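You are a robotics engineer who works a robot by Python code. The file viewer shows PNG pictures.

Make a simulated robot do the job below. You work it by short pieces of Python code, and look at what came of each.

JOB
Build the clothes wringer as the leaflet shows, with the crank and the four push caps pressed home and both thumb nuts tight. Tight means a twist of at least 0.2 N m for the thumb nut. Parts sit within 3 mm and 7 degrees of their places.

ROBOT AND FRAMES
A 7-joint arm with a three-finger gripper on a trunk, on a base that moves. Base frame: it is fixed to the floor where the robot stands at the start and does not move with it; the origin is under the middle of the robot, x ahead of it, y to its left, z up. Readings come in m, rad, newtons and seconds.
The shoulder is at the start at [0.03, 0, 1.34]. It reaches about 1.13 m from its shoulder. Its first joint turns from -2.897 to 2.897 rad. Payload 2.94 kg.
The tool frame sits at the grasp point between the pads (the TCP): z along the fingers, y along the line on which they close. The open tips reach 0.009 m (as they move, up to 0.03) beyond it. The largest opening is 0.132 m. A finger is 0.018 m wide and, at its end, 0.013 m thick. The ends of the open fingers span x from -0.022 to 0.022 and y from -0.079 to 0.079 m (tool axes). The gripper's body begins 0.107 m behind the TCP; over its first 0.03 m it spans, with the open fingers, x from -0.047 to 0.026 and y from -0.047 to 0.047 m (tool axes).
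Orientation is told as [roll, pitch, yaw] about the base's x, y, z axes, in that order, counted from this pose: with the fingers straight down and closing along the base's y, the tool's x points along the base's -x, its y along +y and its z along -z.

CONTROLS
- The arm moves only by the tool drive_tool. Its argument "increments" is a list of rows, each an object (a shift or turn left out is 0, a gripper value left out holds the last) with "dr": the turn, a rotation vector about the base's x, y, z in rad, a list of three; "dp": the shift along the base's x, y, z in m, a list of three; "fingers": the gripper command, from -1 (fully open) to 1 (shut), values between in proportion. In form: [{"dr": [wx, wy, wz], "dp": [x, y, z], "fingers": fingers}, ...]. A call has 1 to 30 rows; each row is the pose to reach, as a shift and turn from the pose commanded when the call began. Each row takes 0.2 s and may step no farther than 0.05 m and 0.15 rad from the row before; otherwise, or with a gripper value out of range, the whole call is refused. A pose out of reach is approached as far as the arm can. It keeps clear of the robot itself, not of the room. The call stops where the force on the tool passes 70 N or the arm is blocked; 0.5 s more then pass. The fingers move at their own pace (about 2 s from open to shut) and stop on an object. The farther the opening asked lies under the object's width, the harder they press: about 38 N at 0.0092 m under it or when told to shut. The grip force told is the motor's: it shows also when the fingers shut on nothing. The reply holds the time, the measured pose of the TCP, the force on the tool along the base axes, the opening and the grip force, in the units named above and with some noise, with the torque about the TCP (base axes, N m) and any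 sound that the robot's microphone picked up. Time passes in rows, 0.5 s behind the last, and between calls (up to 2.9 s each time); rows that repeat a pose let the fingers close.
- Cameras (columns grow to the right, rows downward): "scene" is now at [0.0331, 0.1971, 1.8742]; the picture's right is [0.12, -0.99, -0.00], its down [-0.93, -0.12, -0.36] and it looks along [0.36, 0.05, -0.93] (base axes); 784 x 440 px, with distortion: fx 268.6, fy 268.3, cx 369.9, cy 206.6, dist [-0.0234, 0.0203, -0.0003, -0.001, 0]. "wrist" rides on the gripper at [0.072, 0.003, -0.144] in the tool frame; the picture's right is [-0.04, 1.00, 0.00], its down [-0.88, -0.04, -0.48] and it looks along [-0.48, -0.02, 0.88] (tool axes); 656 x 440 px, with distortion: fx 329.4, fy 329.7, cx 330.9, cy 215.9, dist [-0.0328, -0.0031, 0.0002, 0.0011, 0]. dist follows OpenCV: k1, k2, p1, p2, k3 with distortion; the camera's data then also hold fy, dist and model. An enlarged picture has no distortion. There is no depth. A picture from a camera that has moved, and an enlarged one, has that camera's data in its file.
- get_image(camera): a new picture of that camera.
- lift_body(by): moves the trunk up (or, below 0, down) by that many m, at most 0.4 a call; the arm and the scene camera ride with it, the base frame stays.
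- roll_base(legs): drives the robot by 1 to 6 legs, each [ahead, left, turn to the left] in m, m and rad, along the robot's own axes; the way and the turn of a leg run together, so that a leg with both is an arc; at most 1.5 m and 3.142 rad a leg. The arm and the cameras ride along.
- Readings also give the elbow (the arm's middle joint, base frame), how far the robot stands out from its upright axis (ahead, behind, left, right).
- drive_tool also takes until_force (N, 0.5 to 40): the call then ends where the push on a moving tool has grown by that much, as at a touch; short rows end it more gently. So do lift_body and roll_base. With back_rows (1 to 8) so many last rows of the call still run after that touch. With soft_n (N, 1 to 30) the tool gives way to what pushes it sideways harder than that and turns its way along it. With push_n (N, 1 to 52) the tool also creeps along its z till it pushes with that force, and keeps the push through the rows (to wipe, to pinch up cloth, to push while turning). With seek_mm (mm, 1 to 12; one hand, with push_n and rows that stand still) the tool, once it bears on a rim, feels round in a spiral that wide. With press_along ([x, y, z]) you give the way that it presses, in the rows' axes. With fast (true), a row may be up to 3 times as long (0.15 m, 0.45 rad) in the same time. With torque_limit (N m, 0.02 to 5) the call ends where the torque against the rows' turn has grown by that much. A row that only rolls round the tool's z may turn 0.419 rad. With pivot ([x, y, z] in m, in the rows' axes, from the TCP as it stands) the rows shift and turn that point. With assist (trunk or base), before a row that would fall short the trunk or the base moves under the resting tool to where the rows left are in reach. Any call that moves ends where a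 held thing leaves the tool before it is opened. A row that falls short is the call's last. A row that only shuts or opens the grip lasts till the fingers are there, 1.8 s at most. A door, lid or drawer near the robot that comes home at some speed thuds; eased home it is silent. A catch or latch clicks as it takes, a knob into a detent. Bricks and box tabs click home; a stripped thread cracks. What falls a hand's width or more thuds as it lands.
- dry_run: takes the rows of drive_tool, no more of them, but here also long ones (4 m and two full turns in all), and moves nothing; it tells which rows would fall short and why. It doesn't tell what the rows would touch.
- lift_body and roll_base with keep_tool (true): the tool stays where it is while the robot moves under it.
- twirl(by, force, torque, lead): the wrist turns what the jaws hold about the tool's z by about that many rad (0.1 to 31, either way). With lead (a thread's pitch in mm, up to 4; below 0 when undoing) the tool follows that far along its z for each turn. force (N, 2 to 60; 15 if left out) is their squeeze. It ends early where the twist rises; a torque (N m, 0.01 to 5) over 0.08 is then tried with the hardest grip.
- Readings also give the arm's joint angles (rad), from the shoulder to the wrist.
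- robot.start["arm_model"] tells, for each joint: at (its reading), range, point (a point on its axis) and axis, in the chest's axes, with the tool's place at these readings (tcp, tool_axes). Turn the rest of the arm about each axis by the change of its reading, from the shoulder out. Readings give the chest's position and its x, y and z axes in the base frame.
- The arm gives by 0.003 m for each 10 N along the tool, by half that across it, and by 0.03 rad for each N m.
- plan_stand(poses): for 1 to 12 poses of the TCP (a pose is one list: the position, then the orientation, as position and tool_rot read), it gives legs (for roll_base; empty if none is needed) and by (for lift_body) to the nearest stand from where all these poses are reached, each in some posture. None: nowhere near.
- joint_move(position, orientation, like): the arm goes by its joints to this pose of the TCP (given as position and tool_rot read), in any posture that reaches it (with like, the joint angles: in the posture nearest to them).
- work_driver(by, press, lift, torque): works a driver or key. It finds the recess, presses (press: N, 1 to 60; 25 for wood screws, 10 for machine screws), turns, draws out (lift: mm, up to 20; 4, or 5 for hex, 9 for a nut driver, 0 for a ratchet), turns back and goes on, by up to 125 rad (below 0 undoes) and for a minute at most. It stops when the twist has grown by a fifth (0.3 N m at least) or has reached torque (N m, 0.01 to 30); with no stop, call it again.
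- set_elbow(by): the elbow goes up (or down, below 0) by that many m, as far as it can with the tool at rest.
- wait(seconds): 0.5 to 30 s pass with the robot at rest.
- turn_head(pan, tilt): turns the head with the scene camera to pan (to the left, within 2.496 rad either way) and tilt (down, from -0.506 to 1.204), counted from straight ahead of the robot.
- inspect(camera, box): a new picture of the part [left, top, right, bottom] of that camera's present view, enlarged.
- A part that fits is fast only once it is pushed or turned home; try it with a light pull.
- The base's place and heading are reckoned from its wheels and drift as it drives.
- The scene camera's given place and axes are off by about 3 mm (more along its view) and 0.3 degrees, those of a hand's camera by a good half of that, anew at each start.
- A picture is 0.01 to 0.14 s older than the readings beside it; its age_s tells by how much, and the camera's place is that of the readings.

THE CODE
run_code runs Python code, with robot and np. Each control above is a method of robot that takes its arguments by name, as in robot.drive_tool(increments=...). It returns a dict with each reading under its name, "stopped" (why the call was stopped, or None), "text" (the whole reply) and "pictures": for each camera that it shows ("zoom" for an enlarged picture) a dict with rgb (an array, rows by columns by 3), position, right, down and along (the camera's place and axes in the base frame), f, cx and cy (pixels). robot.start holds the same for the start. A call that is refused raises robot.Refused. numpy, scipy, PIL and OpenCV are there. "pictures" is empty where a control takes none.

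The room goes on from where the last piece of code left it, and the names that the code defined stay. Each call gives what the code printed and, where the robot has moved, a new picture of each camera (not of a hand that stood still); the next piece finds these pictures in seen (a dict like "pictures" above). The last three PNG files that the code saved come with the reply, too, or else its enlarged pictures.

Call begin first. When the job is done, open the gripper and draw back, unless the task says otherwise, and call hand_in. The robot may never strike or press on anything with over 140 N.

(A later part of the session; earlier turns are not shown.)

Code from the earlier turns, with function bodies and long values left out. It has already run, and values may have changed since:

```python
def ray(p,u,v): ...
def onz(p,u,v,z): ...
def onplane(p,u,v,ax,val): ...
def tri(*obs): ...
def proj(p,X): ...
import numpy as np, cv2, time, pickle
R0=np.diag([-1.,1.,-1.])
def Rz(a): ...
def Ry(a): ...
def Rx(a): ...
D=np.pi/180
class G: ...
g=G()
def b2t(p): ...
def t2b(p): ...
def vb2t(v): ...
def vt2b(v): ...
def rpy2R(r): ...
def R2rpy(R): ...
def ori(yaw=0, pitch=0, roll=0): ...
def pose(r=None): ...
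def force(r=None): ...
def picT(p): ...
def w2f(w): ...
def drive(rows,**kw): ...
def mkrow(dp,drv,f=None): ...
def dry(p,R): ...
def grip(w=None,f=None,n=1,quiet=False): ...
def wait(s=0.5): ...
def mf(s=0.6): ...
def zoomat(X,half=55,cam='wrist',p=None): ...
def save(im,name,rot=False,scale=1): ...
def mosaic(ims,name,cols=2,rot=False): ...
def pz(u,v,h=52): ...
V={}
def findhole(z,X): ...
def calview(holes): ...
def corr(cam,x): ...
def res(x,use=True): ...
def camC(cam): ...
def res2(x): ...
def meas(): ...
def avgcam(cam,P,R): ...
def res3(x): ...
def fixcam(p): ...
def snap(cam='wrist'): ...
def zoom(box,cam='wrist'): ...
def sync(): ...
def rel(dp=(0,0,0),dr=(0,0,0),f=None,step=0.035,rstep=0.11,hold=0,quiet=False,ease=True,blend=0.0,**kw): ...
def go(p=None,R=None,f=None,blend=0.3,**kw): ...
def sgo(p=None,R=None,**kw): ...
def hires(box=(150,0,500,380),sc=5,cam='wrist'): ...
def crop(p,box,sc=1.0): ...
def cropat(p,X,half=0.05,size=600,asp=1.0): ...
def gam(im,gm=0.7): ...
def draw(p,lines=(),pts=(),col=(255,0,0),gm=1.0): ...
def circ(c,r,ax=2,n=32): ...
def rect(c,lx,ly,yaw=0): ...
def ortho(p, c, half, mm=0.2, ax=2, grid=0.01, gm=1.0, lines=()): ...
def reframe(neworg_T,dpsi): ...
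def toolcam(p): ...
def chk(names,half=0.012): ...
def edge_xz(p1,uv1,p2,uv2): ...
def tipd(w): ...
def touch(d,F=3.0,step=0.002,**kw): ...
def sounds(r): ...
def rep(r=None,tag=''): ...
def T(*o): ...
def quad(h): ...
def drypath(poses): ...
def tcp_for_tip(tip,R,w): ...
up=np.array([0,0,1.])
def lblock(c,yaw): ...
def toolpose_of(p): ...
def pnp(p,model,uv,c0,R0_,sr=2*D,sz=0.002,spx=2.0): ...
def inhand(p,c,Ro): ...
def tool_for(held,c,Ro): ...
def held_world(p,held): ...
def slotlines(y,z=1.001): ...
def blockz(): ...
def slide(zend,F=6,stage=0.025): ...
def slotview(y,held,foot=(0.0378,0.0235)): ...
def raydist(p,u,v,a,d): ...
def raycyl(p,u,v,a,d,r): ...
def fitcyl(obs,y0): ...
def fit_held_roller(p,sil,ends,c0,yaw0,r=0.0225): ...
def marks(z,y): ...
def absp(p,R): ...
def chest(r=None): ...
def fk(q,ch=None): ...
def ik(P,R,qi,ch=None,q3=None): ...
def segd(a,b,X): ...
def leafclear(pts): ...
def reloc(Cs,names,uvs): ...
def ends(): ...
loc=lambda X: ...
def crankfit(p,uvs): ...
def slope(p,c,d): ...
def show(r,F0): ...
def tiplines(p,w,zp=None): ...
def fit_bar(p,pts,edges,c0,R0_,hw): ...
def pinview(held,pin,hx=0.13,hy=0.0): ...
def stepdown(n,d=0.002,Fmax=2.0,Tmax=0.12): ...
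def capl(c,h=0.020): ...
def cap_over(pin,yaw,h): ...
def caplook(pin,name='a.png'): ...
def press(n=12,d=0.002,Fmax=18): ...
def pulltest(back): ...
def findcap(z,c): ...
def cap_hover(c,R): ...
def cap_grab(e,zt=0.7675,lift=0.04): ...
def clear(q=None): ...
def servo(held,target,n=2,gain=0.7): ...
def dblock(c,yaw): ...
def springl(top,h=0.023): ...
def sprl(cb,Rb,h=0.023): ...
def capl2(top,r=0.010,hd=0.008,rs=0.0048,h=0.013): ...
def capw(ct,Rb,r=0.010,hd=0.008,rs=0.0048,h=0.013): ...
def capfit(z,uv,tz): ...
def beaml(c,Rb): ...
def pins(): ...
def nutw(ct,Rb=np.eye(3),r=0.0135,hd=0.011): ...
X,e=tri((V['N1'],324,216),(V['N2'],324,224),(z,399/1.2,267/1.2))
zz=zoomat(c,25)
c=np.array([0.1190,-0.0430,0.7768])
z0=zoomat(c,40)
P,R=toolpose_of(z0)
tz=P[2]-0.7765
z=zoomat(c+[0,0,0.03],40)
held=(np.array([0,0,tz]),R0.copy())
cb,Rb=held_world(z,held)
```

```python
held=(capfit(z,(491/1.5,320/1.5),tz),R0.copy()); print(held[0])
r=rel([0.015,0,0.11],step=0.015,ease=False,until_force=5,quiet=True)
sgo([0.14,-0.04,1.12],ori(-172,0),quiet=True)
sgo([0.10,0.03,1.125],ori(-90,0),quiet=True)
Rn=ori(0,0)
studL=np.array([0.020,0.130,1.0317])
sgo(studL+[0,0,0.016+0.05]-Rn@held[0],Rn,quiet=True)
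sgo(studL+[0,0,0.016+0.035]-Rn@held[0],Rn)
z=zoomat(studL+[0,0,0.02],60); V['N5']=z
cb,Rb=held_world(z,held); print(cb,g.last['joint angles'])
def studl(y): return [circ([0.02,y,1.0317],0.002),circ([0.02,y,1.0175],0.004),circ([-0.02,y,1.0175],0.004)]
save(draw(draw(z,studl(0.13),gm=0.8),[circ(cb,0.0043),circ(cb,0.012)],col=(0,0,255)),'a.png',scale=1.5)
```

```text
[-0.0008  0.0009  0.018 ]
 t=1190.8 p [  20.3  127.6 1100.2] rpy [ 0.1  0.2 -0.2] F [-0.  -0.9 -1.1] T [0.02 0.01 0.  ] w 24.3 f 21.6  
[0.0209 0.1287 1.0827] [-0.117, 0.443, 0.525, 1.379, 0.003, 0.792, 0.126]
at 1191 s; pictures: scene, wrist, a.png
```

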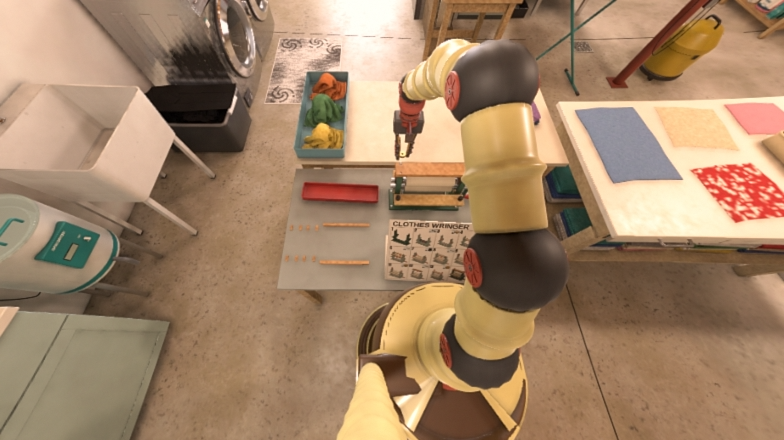

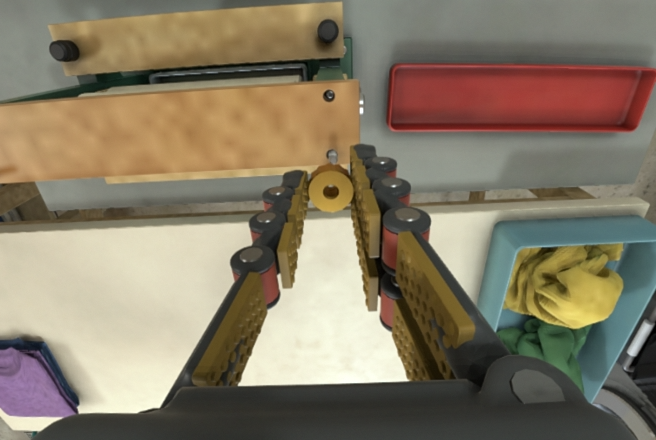

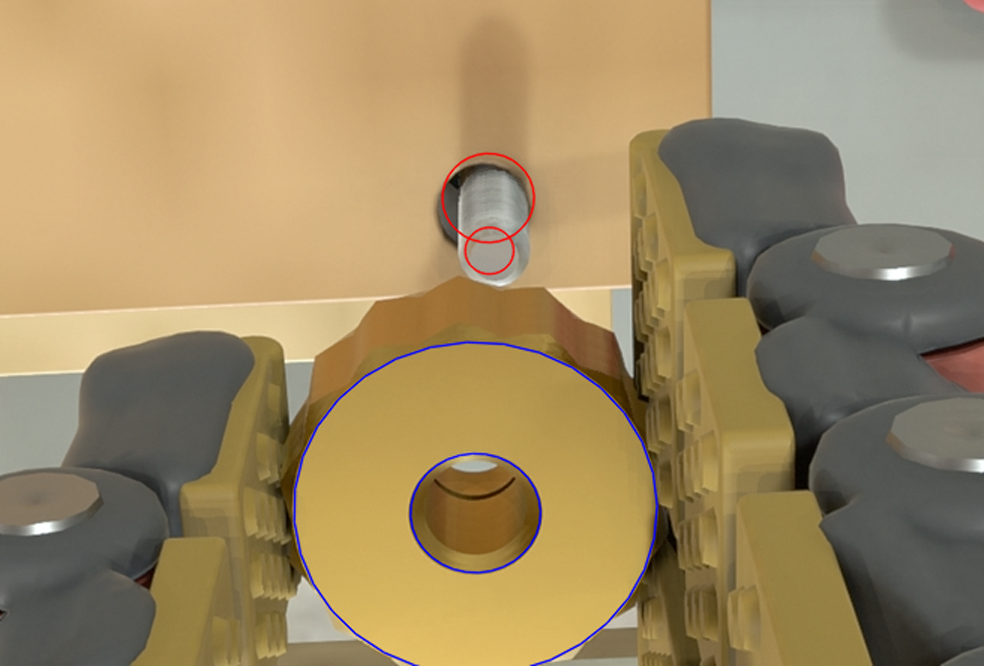

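```python
zd=zoomat([-0.02,0.13,1.0136],20); 
r=rel([-0.0006,0.0016,1.0507-cb[2]],step=0.004,ease=False,until_force=2.5)
z=zoomat([-0.02,0.13,1.0136],20); V['N6']=z
cb,Rb=held_world(z,held); print(cb)
dl=lambda y:[circ([-0.02,y,1.0136],0.002)]
mosaic([draw(zd,dl(0.13),gm=0.6),draw(z,dl(0.13),gm=0.6)],'a.png')
```

```text
t=1193.0 p [  16.7  129.9 1068.3] rpy [ 0.1  0.2 -0.2] F [ 0.5 -0.9 -0.6] T [ 0.05  0.   -0.02] w 24.3 f 21.8  
[0.0178 0.1311 1.0501]
at 1193 s; pictures: scene, wrist, a.png
```

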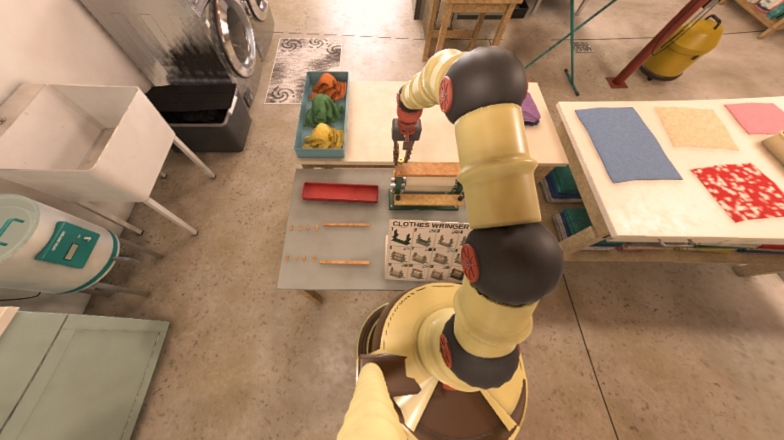

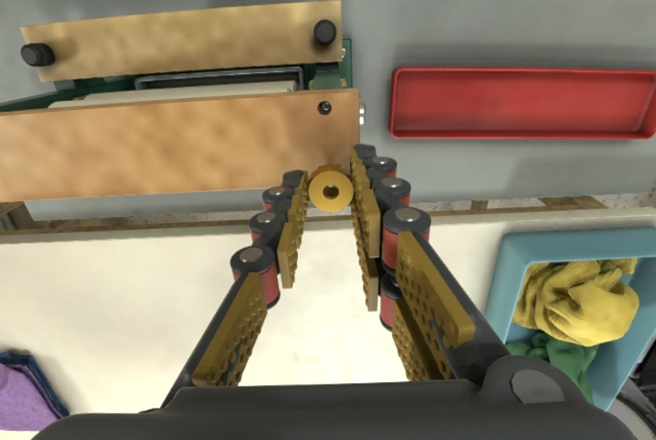

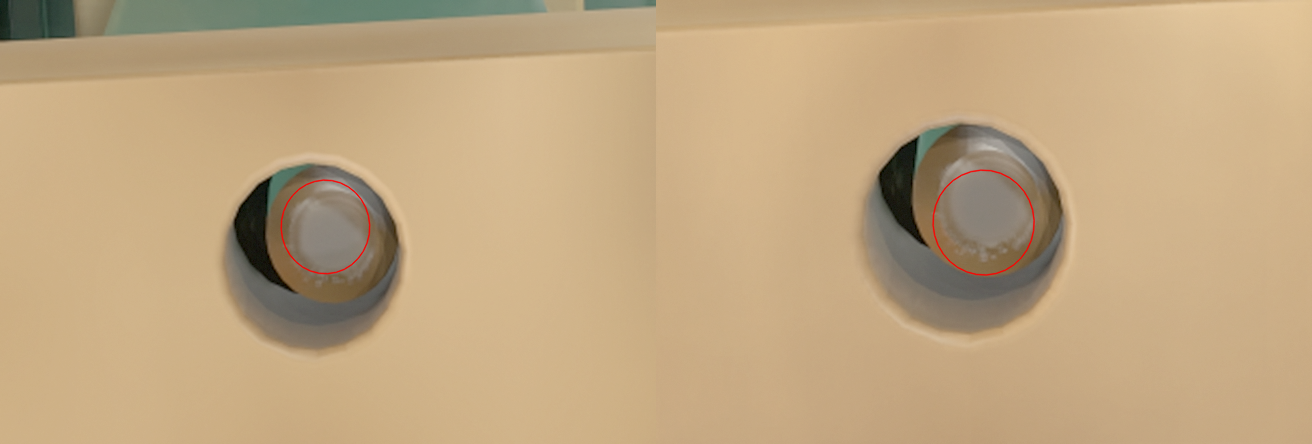

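```python
r=rel([0.0014,-0.0007,-0.0005],hold=2,quiet=True)
z=zoomat([-0.02,0.13,1.0136],20); V['N7']=z
cb,Rb=held_world(z,held); print(cb,R2rpy(toolpose_of(z)[1])/D)
save(draw(z,dl(0.13),gm=0.6),'a.png')
```

```text
[0.0201 0.131  1.0492] [ 0.0749  0.1454 -0.1717]
at 1194 s; pictures: scene, wrist, a.png
```

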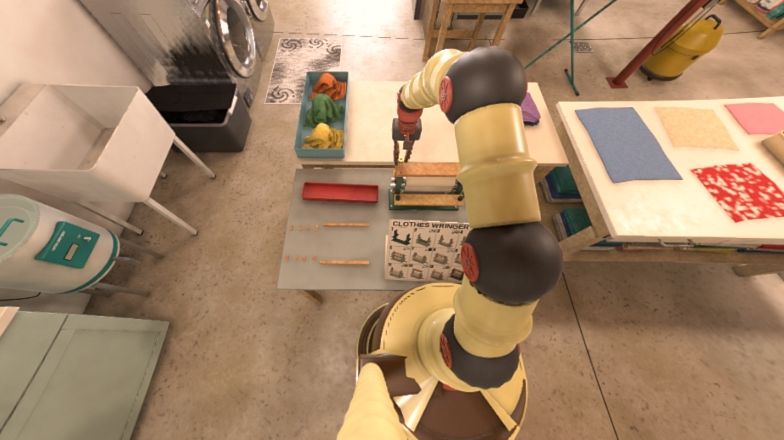

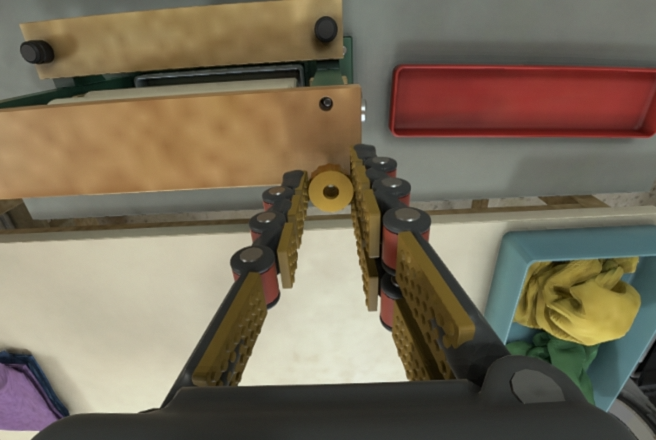

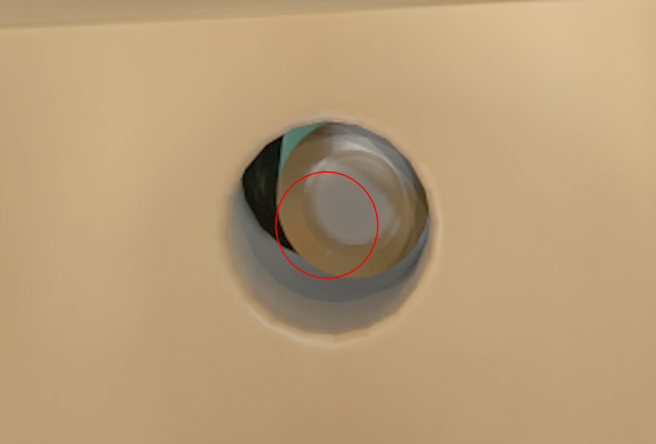

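```python
F0=mf()
r=rel([-0.0006,0,-0.001],hold=2,quiet=True); show(r,F0)
ok=stepdown(8,d=0.001,Fmax=3.0,Tmax=0.2); print(ok)
z=zoomat([-0.02,0.13,1.0136],20); V['N8']=z
cb,Rb=held_world(z,held); print(cb)
z2=zoomat(cb,45)
mosaic([draw(z,dl(0.13),gm=0.6),draw(z2,[circ(cb,0.0043),circ(cb,0.012)],col=(0,0,255),gm=0.8)],'a.png')
```

```text
[  19.  130. 1065.] [-0.   0.4 -0.2] [0.02 0.06 0.  ] 0.0243 []
[  20.2  131.  1065.7] [-0.2 -0.5 -0.1] [ 0.01 -0.06 -0.04] 0.0243 []
[  19.2  130.  1063.4] [-0.2  0.   0. ] [0.02 0.02 0.  ] 0.0243 []
[  19.   130.9 1062.7] [-0.3 -0.  -0.3] [-0.01 -0.01  0.  ] 0.0243 []
[  19.   130.9 1062.7] [ 0.1 -0.4 -0.5] [-0.   -0.01 -0.03] 0.0243 []
[  19.9  130.5 1062.1] [ 0.1 -0.1 -0.1] [-0.01 -0.01  0.02] 0.0243 []
[  18.3  130.8 1060.4] [ 0.1 -0.  -0.1] [ 0.01 -0.    0.  ] 0.0243 []
[  19.   129.8 1059.3] [ 0.2  0.3 -0.3] [ 0.02 -0.01 -0.03] 0.0243 []
[  20.2  129.4 1058.9] [0.1 0.1 0.4] [-0.02  0.01  0.01] 0.0243 []
True
[0.0203 0.1308 1.0409]
at 1201 s; pictures: scene, wrist, a.png
```

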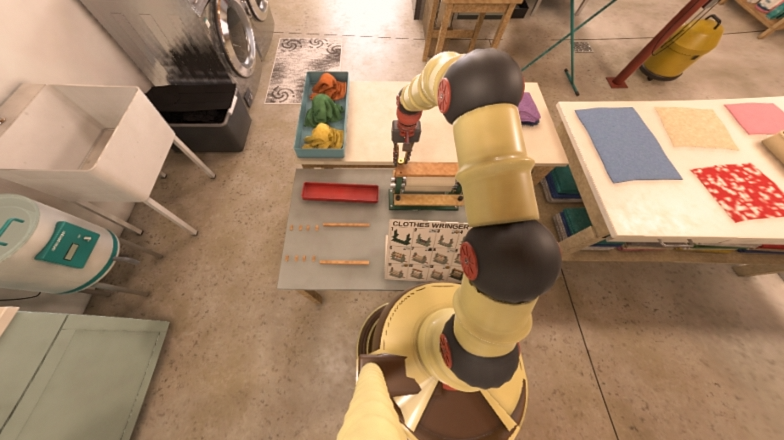

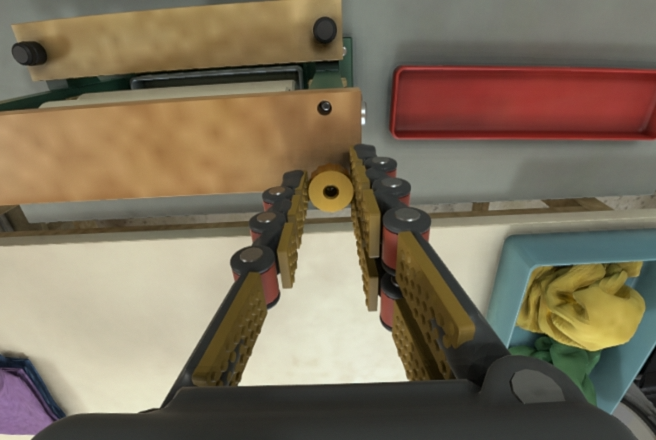

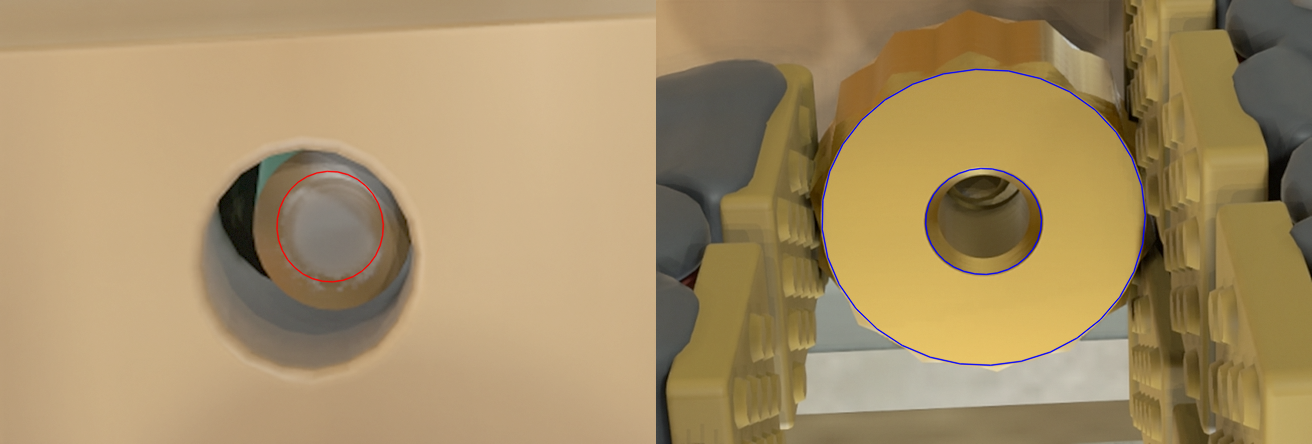

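```python
ok=stepdown(9,d=0.001,Fmax=2.5,Tmax=0.2); print(ok)
z=snap(); cb,Rb=held_world(z,held); print(cb)
z2=zoomat(cb,45)
save(draw(z2,[circ(cb,0.0043),circ(cb,0.012)],col=(0,0,255),gm=0.8),'a.png')
```

```text
[  18.4  130.9 1057.7] [ 0.5 -0.6  0.1] [-0.02  0.    0.02] 0.0243 []
[  19.3  128.6 1056. ] [ 1.8 -1.   0.2] [-0.01 -0.07  0.  ] 0.0243 []
[  19.8  130.1 1055.5] [ 1.  -1.2 -0.3] [-0.02 -0.07  0.01] 0.0243 []
[  19.8  130.1 1055.5] [ 2.3 -0.8  2.1] [ 0.04 -0.04  0.  ] 0.0243 []
[  19.8  130.1 1055.5] [ 2.2 -0.9  4. ] [ 0.01 -0.02  0.  ] 0.0243 []
False
[0.0201 0.1308 1.0377]
at 1204 s; pictures: scene, wrist, a.png
```

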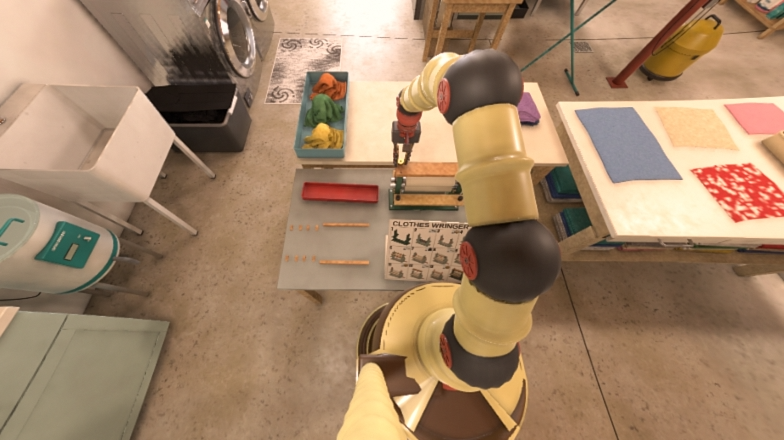

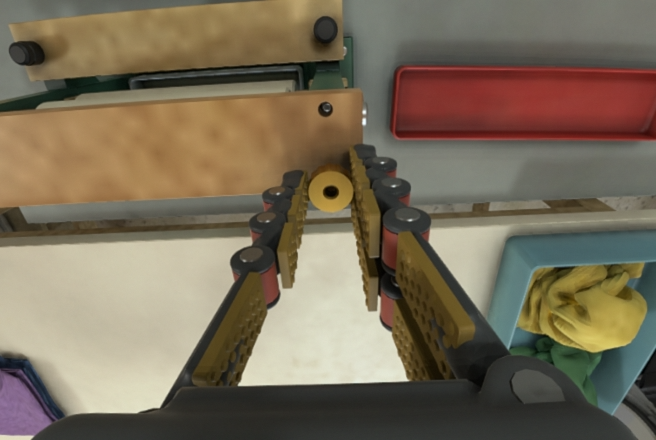

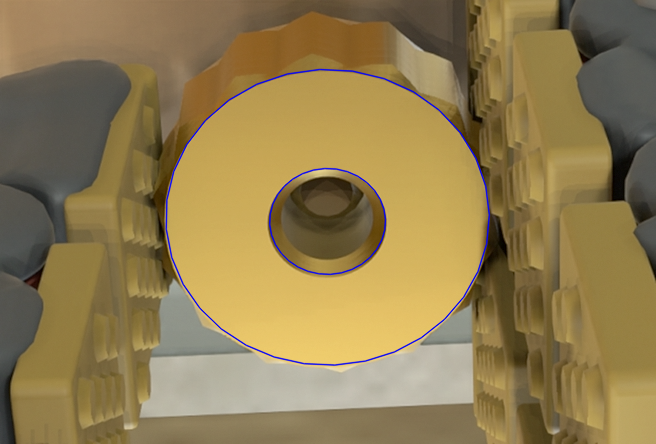

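```python
def turn_about(held,deg,dz=0.0,n=3,tl=0.15,verbose=True):
    p0,Rc=g.cmd; c0=p0+Rc@held[0]
    for i in range(1,n+1):
        Ri=Rz(deg*D*i/n)@Rc
        r=go(c0+[0,0,dz*i/n]-Ri@held[0],Ri,rstep=0.13,ease=False,torque_limit=tl,quiet=not verbose)
        if r['stopped']: break
    return r
r=rel([0.0002,-0.0001,0],hold=2,quiet=True); show(r,F0)
r=turn_about(held,-135,dz=-0.0004)
print(g.last['joint angles'], mf()-F0)
z=snap(); cb,Rb=held_world(z,held); print(cb)
z2=zoomat(cb,45)
save(draw(z2,[circ(cb,0.0043),circ(cb,0.012)],col=(0,0,255),gm=0.8),'a.png')
```

```text
[  19.8  130.1 1055.5] [-0.4 -0.7  5.2] [-0.02 -0.05  0.01] 0.0243 []
 t=1206.7 p [  19.5  130.6 1055.3] rpy [ -0.1   0.1 -45. ] F [ 0.  -4.   5.7] T [ 0.02 -0.08  0.04] w 24.3 f 21.8  
 t=1208.4 p [  18.8  131.5 1054.5] rpy [ -0.2  -0.2 -90. ] F [-1.3 -3.4  4.1] T [-0.07 -0.03  0.  ] w 24.3 f 21.7  
 t=1210.1 p [  19.3  131.9 1054.2] rpy [   0.1    0.  -135. ] F [-3.  -3.4  5.1] T [-0.1   0.08  0.01] w 24.3 f 21.5  
[-0.124, 0.506, 0.552, 1.356, -0.002, 0.723, 2.491] [-2.8632 -3.5759  6.09  ]
[0.0196 0.1311 1.0369]
at 1211 s; pictures: scene, wrist, a.png
```

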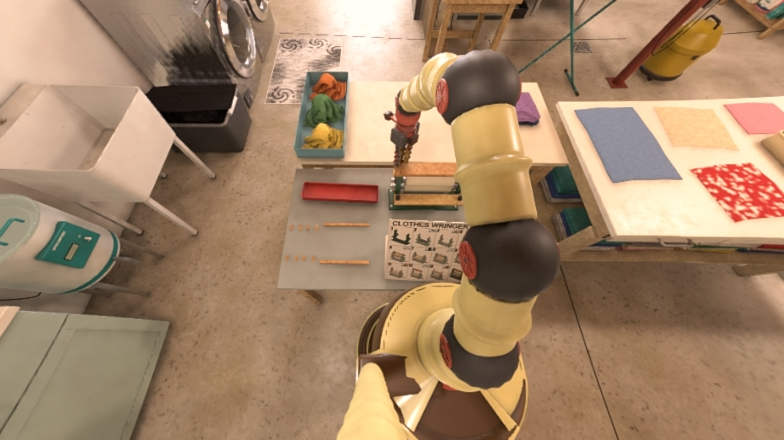

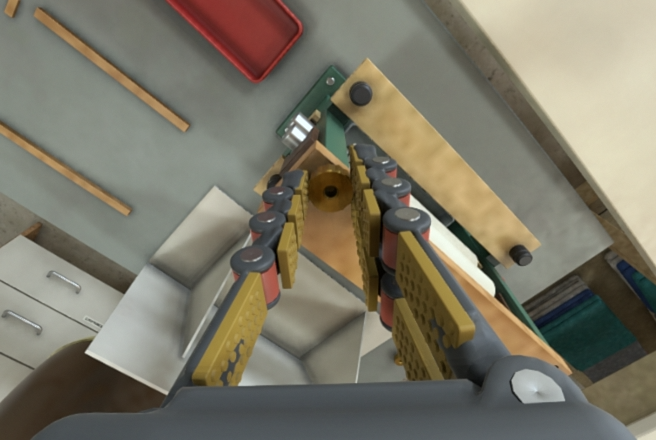

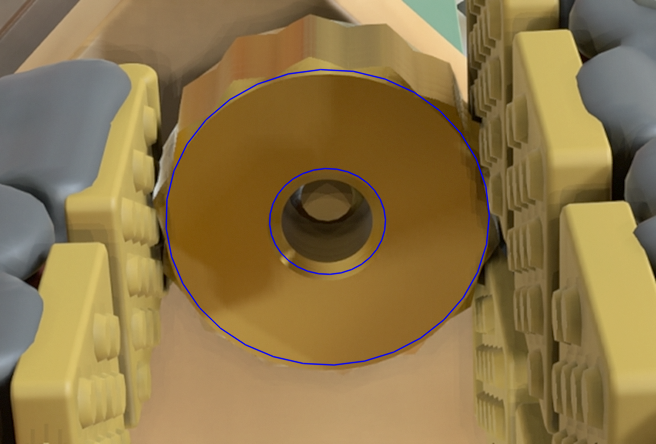

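```python
grip(0.034,n=2)
sgo([0.020,0.130,1.0555],ori(-60,0),quiet=True,rstep=0.13)
sgo([0.020,0.130,1.0555],ori(20,0),quiet=True,rstep=0.13)
z=zoomat([0.02,0.13,1.037],45); P,R=toolpose_of(z); print(P,g.last['joint angles'])
save(draw(z,[circ([P[0],P[1],1.037],0.0043),circ([P[0],P[1],1.037],0.012)],gm=0.8),'a.png',scale=1.5)
```

```text
t=1212.5 p [  18.7  132.  1054.2] rpy [   0.2   -0.5 -135. ] F [-0.5 -0.4  0.2] T [-0.01  0.    0.  ] w 34.5 f 0.2  mean force: [1.22, -0.04, -0.49]
[0.0198 0.1307 1.0539] [-0.122, 0.506, 0.552, 1.354, 0.0, 0.731, -0.215]
at 1218 s; pictures: scene, wrist, a.png
```

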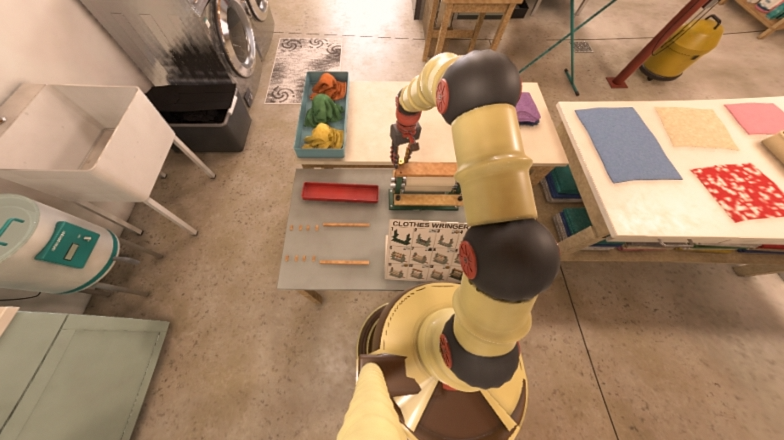

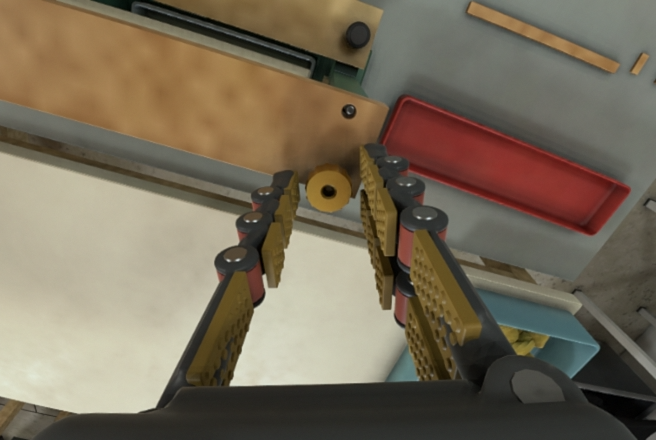

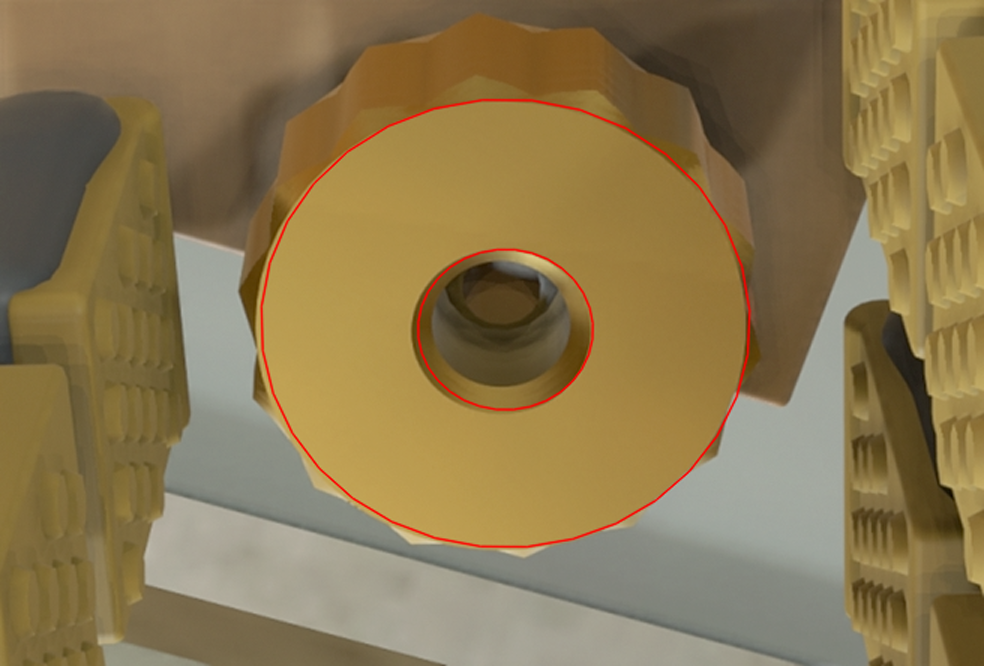

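```python
r=robot.twirl(by=12.5,force=15,torque=0.3,lead=1.0); g.last=r
print(r['text']); rep(r)
z=zoomat([0.02,0.13,1.035],45); P,R=toolpose_of(z); print(P,g.last['joint angles'])
save(draw(z,[circ([0.02,0.1305,1.035],0.0043),circ([0.02,0.1305,1.035],0.012)],gm=0.8),'a.png',scale=1.5)
```

```text
clock: 1265.8
position: [0.7034, 0.4522, 1.0518]
tool_rot: [0.003, 0.013, 0.56]
wrist_force: [0.4, 0.0, -0.3]
mean force: [0.36, 0.13, -0.13]
wrist_torque: [0.01, 0.01, -0.01]
gripper_width: 0.0372
gripper_force: 0.0
joint angles: [-0.12, 0.51, 0.555, 1.346, 0.0, 0.738, -0.284]
elbow: [0.402, 0.3656, 1.6053]
trunk travel left (down, up): [-0.402, 0.138]
robot x, y, heading: [0.0644, 0.2753, 0.151]
stands out: [0.721, 0.291, 0.274, 0.27]
chest position: [0.0695, 0.2782, 1.3373]
chest axes: [[0.9881, 0.1536, -0.0057], [-0.1536, 0.9881, -0.0016], [0.0053, 0.0024, 1.0]]
head pan, tilt: [-0.002, 1.1]
fingers rolled: 12.497
strokes: 6
 t=1265.8 p [  20.9  129.6 1051.8] rpy [ 0.2  0.7 23.8] F [ 0.4 -0.1 -0.3] T [ 0.01  0.01 -0.01] w 37.2 f 0.0  mean force: [0.36, 0.13, -0.13] | fingers rolled: 12.497 | strokes: 6
[0.0206 0.1297 1.0524] [-0.12, 0.51, 0.555, 1.346, 0.0, 0.738, -0.284]
at 1266 s; pictures: scene, wrist, a.png
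```

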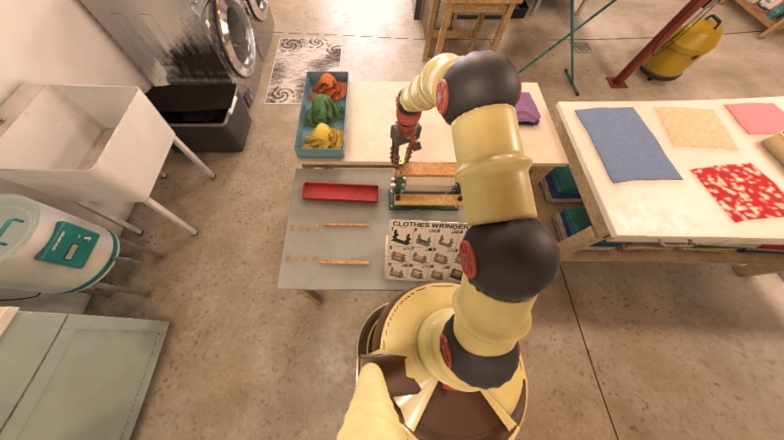

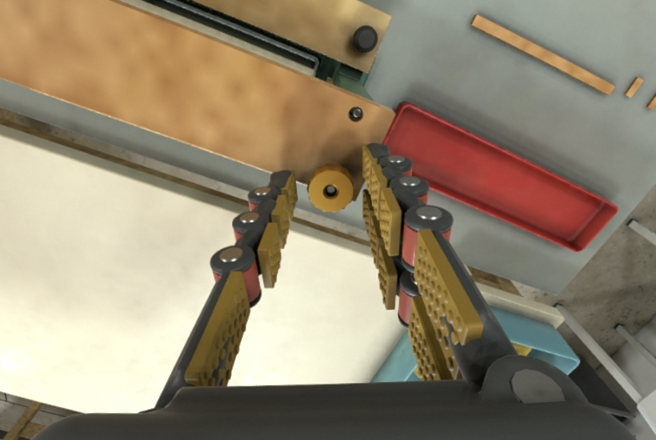

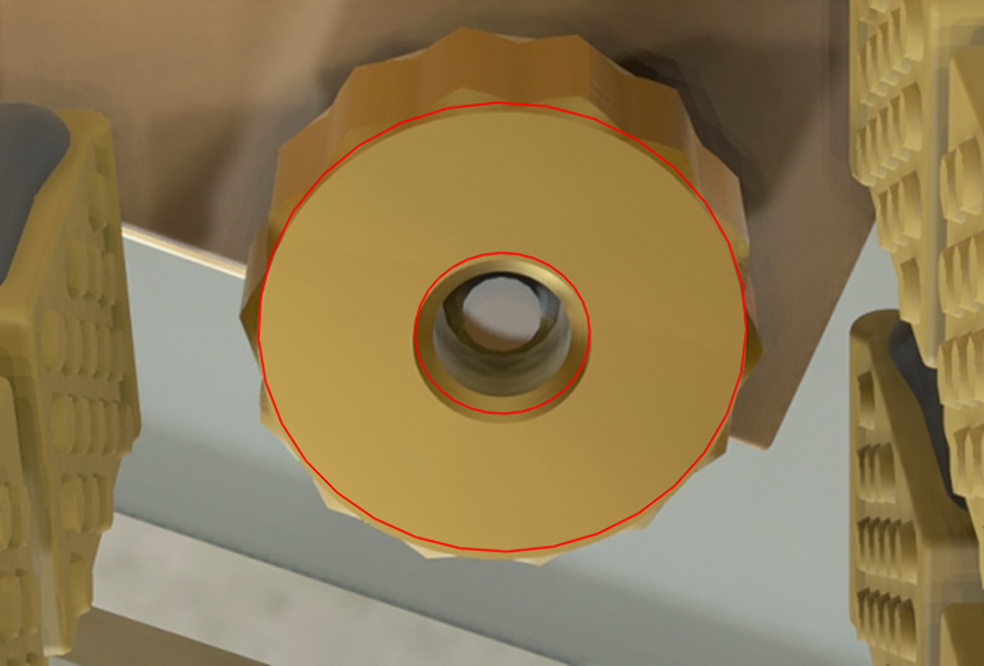

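```python
r=robot.twirl(by=18,force=15,torque=0.3,lead=1.0); g.last=r
print(r['stopped']); print(r['text'][-400:]); rep(r)
z=zoomat([0.02,0.13,1.034],45); P,R=toolpose_of(z); print(P,g.last['joint angles'])
save(draw(z,[circ([0.02,0.1305,1.0335],0.0043),circ([0.02,0.1305,1.0335],0.012)],gm=0.8),'a.png',scale=1.5)
```

```text
the twist at the wrist rose to the torque asked for
694, 1.6038]
trunk travel left (down, up): [-0.402, 0.138]
robot x, y, heading: [0.0644, 0.2753, 0.151]
stands out: [0.721, 0.291, 0.274, 0.27]
chest position: [0.0696, 0.2782, 1.3373]
chest axes: [[0.9881, 0.1536, -0.0057], [-0.1536, 0.9881, -0.0015], [0.0054, 0.0024, 1.0]]
head pan, tilt: [-0.002, 1.1]
fingers rolled: 11.205
strokes: 7
stopped: the twist at the wrist rose to the torque asked for
 t=1324.0 p [  20.1  130.5 1050.6] rpy [ -0.8   0.7 -86. ] F [ 0.1 -0.1  0.1] T [-0.03  0.03  0.01] w 37.2 f 0.0 the twist at the wrist rose to the torque asked for mean force: [-0.13, -0.53, 0.07] | fingers rolled: 11.205 | strokes: 7 | stopped: the twist at the wrist rose to the torque asked for
[0.0194 0.1303 1.0505] [-0.115, 0.513, 0.559, 1.344, 0.019, 0.733, 1.614]
at 1324 s; pictures: scene, wrist, a.png
```

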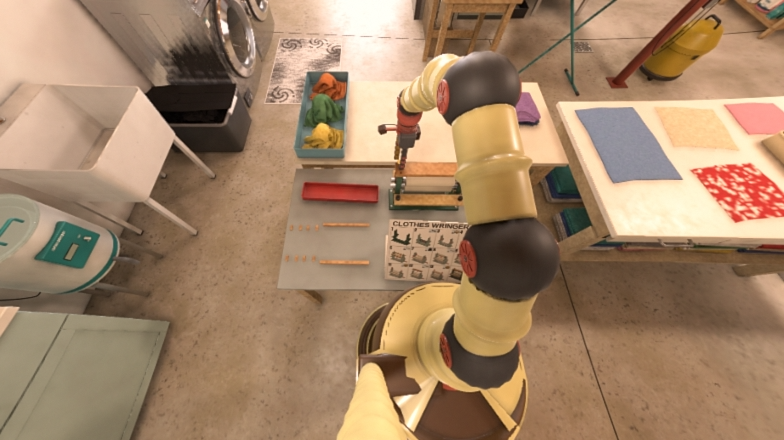

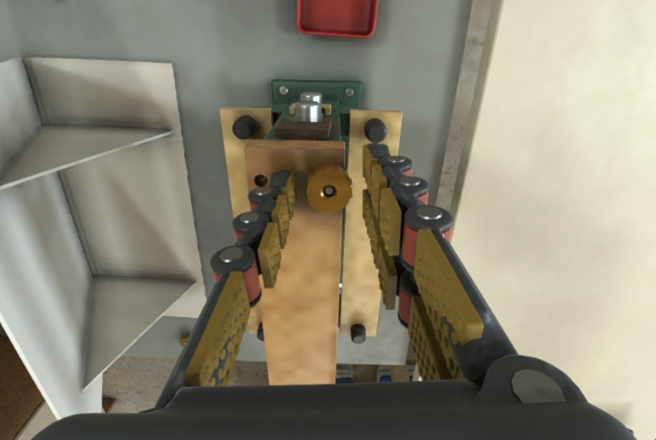

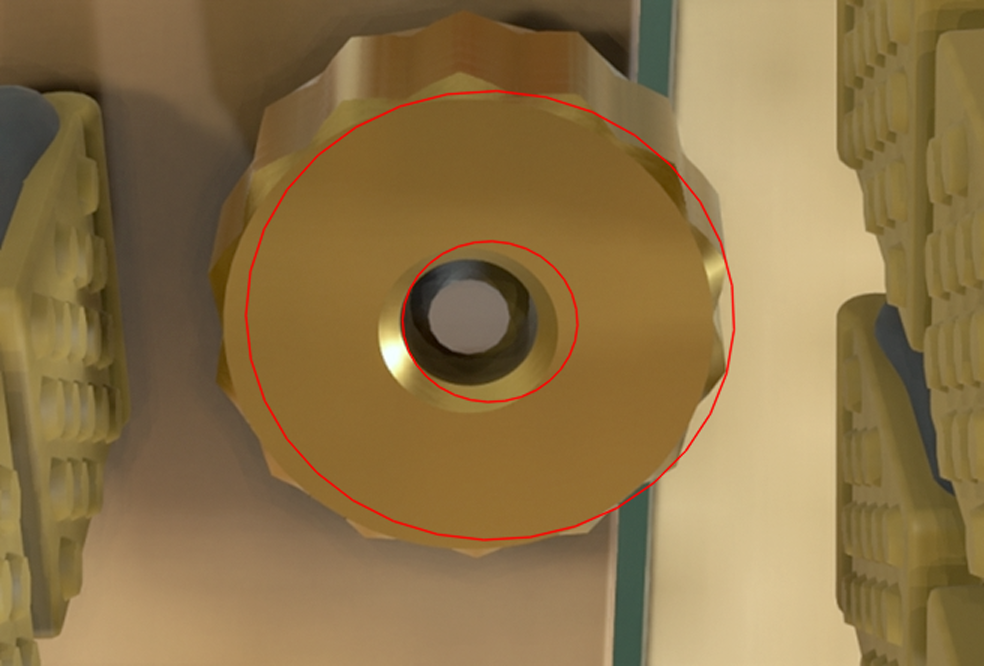

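```python
sync(); print(g.cmd[0])
def avgT(n=4):
    T=[];F=[]
    for i in range(n):
        r=robot.wait(seconds=0.5); g.last=r; f,t=force(r); T.append(t); F.append(f)
    return np.mean(F,0),np.mean(T,0)
def torque_check(target=0.28,nmax=10,st=0.012):
    grip(0.012,n=2)
    f,t=avgT(); print('start',np.round(f,1),np.round(t,3),R2rpy(pose()[1])[2]/D)
    for i in range(nmax):
        r=rel([0,0,0],dr=[0,0,-st],hold=1,quiet=True)
        f,t=avgT(3); print(i,np.round(f,1),np.round(t,3),round(R2rpy(pose()[1])[2]/D,2),[s for s in sounds(r) if not s.startswith('mean')])
        if t[2]>target: break
torque_check()
```

```text
[0.0201 0.1305 1.0506]
 t=1325.4 p [  20.4  130.5 1048.5] rpy [ -0.8   0.7 -86. ] F [ 1.3 -0.4 -0.4] T [0.02 0.02 0.03] w 24.2 f 37.5  mean force: [0.65, 0.13, -0.01]
start [1.6 0.1 0.3] [0.025 0.001 0.01 ] -86.00765201118415
0 [-0.9 -0.5  0.1] [ 0.051 -0.018  0.1  ] -86.47 []
1 [-0.8 -0.9 -0. ] [0.038 0.122 0.093] -87.33 []
2 [-1.5 -0.5  0.3] [0.051 0.003 0.103] -87.84 []
3 [-1.  -0.1  0.2] [0.02  0.021 0.12 ] -88.7 []
4 [-1.5 -0.5  0.3] [0.012 0.012 0.09 ] -89.22 []
5 [-1.3 -0.4 -0.2] [0.072 0.215 0.117] -90.02 []
6 [ 0.3  1.7 -0.1] [0.066 0.085 0.14 ] -90.82 []
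7 [-0.9 -0.1 -0.1] [ 0.043 -0.026  0.09 ] -91.34 []
8 [-1.2 -1.  -0.1] [ 0.012 -0.032  0.123] -92.14 []
9 [-0.7 -0.6 -0.1] [0.035 0.012 0.087] -92.6 []
at 1348 s; pictures: scene, wrist
```

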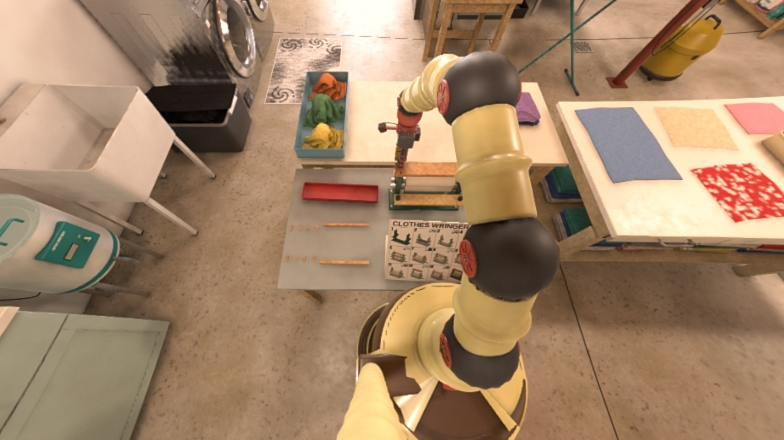

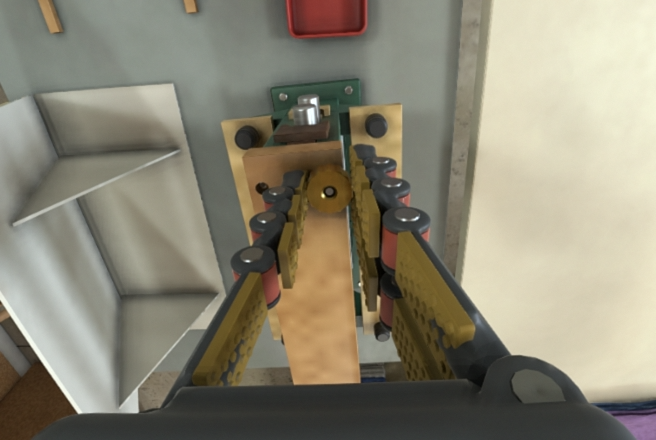

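```python
zp=z
z=zoomat([0.02,0.13,1.034],45)
a=ortho(zp,[0.02,0.13,1.0325],0.017,mm=0.05,grid=0.005,gm=0.7); b=ortho(z,[0.02,0.13,1.0325],0.017,mm=0.05,grid=0.005,gm=0.7)
mosaic([np.array(a),np.array(b)],'a.png')
```

```text
at 1348 s; pictures: a.png
```

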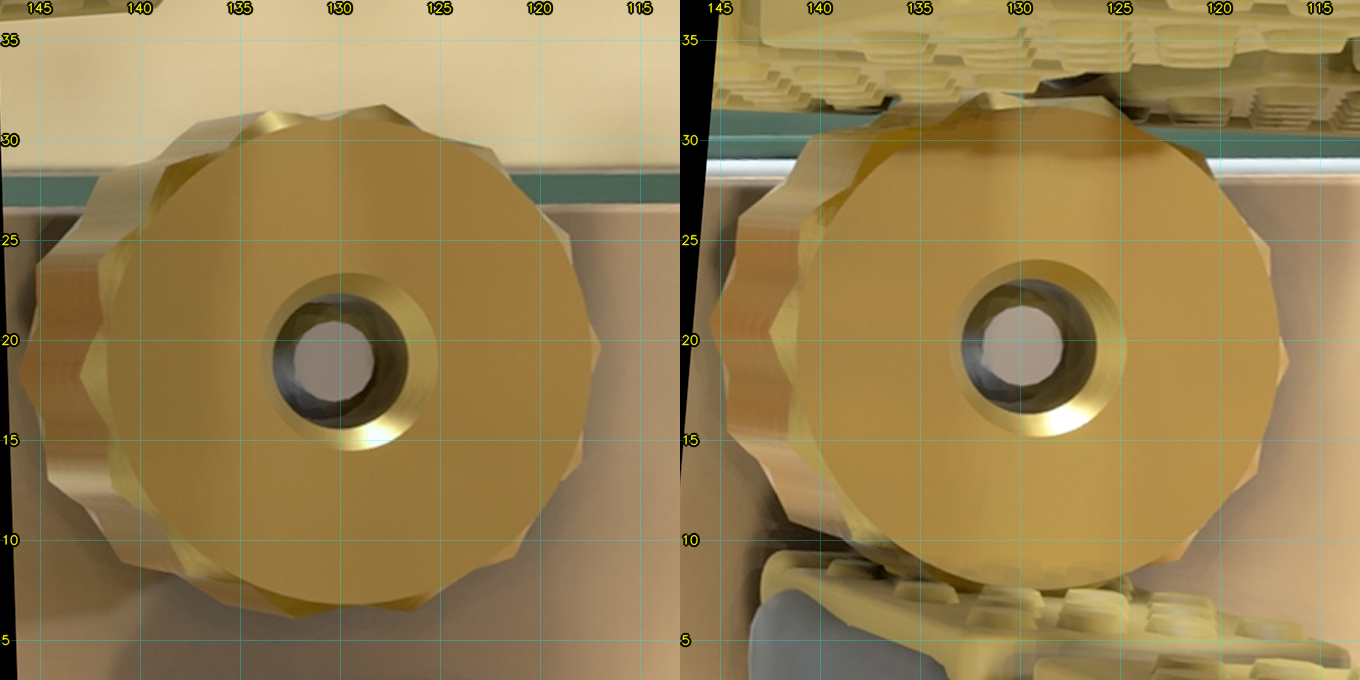

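```python
def tz_now(): return round(force()[1][2],3)
for k in range(3):
    r=rel([0,0,0],dr=[0,0,-0.06],rstep=0.02,ease=False,quiet=True,torque_limit=0.35)
    s=[tz_now()]
    for i in range(4):
        g.last=robot.wait(seconds=0.5); s.append(tz_now())
    print(r['stopped'],round(R2rpy(pose()[1])[2]/D,2),s,np.round(force()[0],1),[q for q in sounds(r) if not q.startswith('mean')])
    if r['stopped']: break
```

```text
None -96.21 [np.float64(0.19), np.float64(0.11), np.float64(0.05), np.float64(0.06), np.float64(0.07)] [-1.4 -0.9 -0.1] []
None -99.7 [np.float64(0.23), np.float64(0.13), np.float64(0.1), np.float64(0.08), np.float64(0.09)] [-3.9 -0.4  0.1] []
None -103.08 [np.float64(0.21), np.float64(0.13), np.float64(0.13), np.float64(0.09), np.float64(0.09)] [-4.7 -3.1  0.8] []
at 1358 s; pictures: scene, wrist
```

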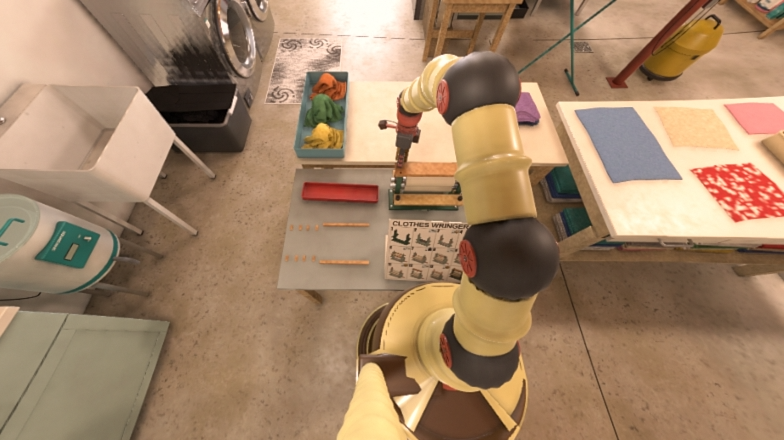

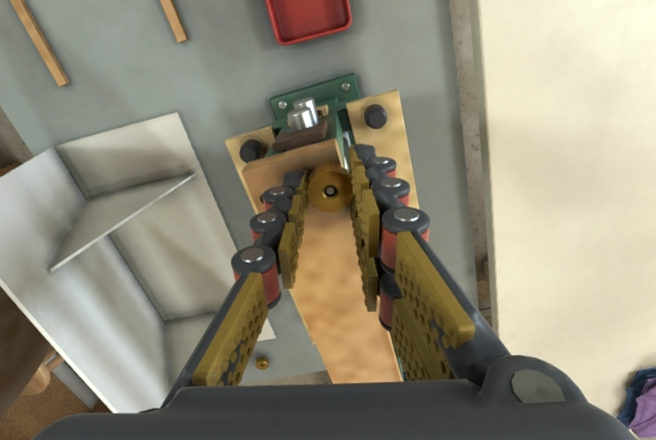

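```python
def snug(target=0.30,nmax=7,st=0.10,tl=0.5):
    for k in range(nmax):
        r=rel([0,0,0],dr=[0,0,-st],rstep=0.025,ease=False,quiet=True,torque_limit=tl)
        s=[float(tz_now())]
        for i in range(3):
            g.last=robot.wait(seconds=0.5); s.append(float(tz_now()))
        print(r['stopped'],round(R2rpy(pose()[1])[2]/D,2),s,np.round(force()[0],1),[q for q in sounds(r) if not q.startswith('mean')],r['gripper_width'],r['joint angles'][6])
        if r['stopped'] or s[0]>=target or r['joint angles'][6]>2.8: break
z0=zoomat([0.02,0.13,1.034],45)
snug(nmax=5)
z=zoomat([0.02,0.13,1.034],45)
mosaic([z0['rgb'],z['rgb']],'a.png')
```

```text
None -108.93 [0.25, 0.1, 0.11, 0.11] [-3.2  0.5 -0.4] [] 0.0242 2.004
None -114.66 [0.24, 0.11, 0.07, 0.05] [-6.2  0.6  0.1] [] 0.0242 2.1
None -120.56 [0.21, 0.15, 0.12, 0.11] [-3.3  0.6  0.5] [] 0.0242 2.204
None -126.06 [0.2, 0.12, 0.08, 0.08] [-3.  -0.1 -0.5] [] 0.0242 2.302
None -131.96 [0.21, 0.12, 0.08, 0.11] [-1.1  3.   0.4] [] 0.0242 2.4
at 1371 s; pictures: scene, wrist, a.png
```

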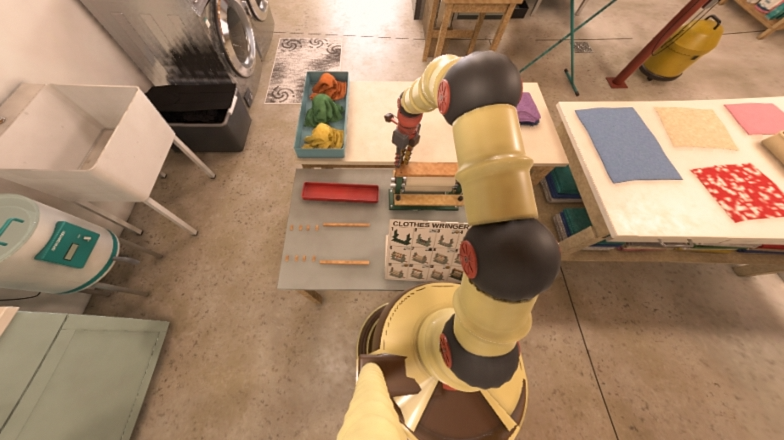

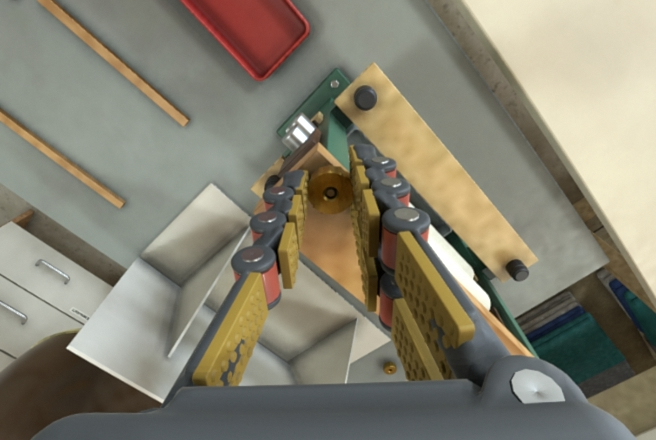

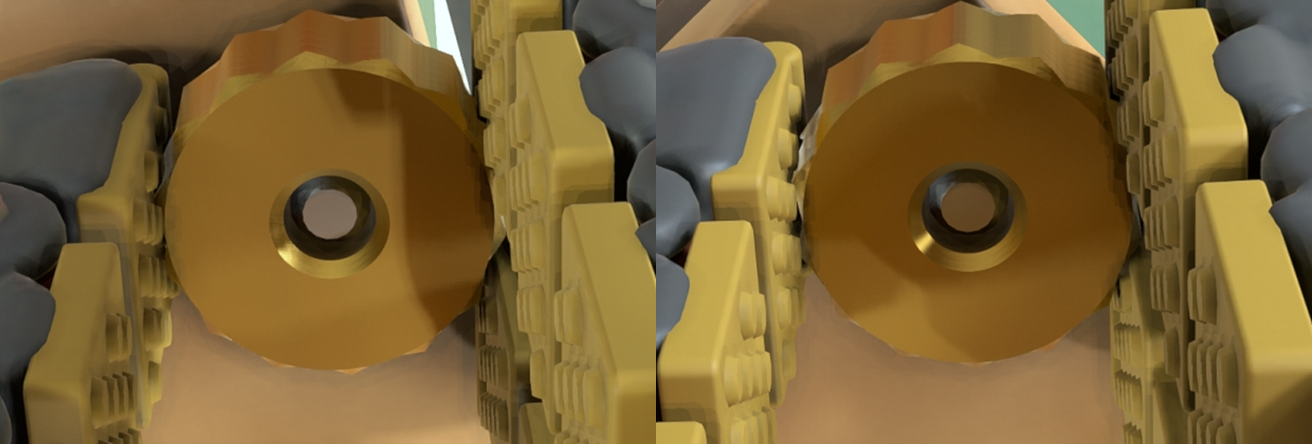

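```python
z0=z
snug(nmax=1,st=0.19)
z=zoomat([0.02,0.13,1.034],45)
a=ortho(z0,[0.02,0.13,1.0325],0.017,mm=0.05,grid=0.005,gm=0.6); b=ortho(z,[0.02,0.13,1.0325],0.017,mm=0.05,grid=0.005,gm=0.6)
mosaic([np.array(a),np.array(b)],'a.png')
```

```text
None -142.67 [0.21, 0.19, 0.1, 0.1] [0.8 3.3 0.7] [] 0.0242 2.588
at 1374 s; pictures: scene, wrist, a.png
```

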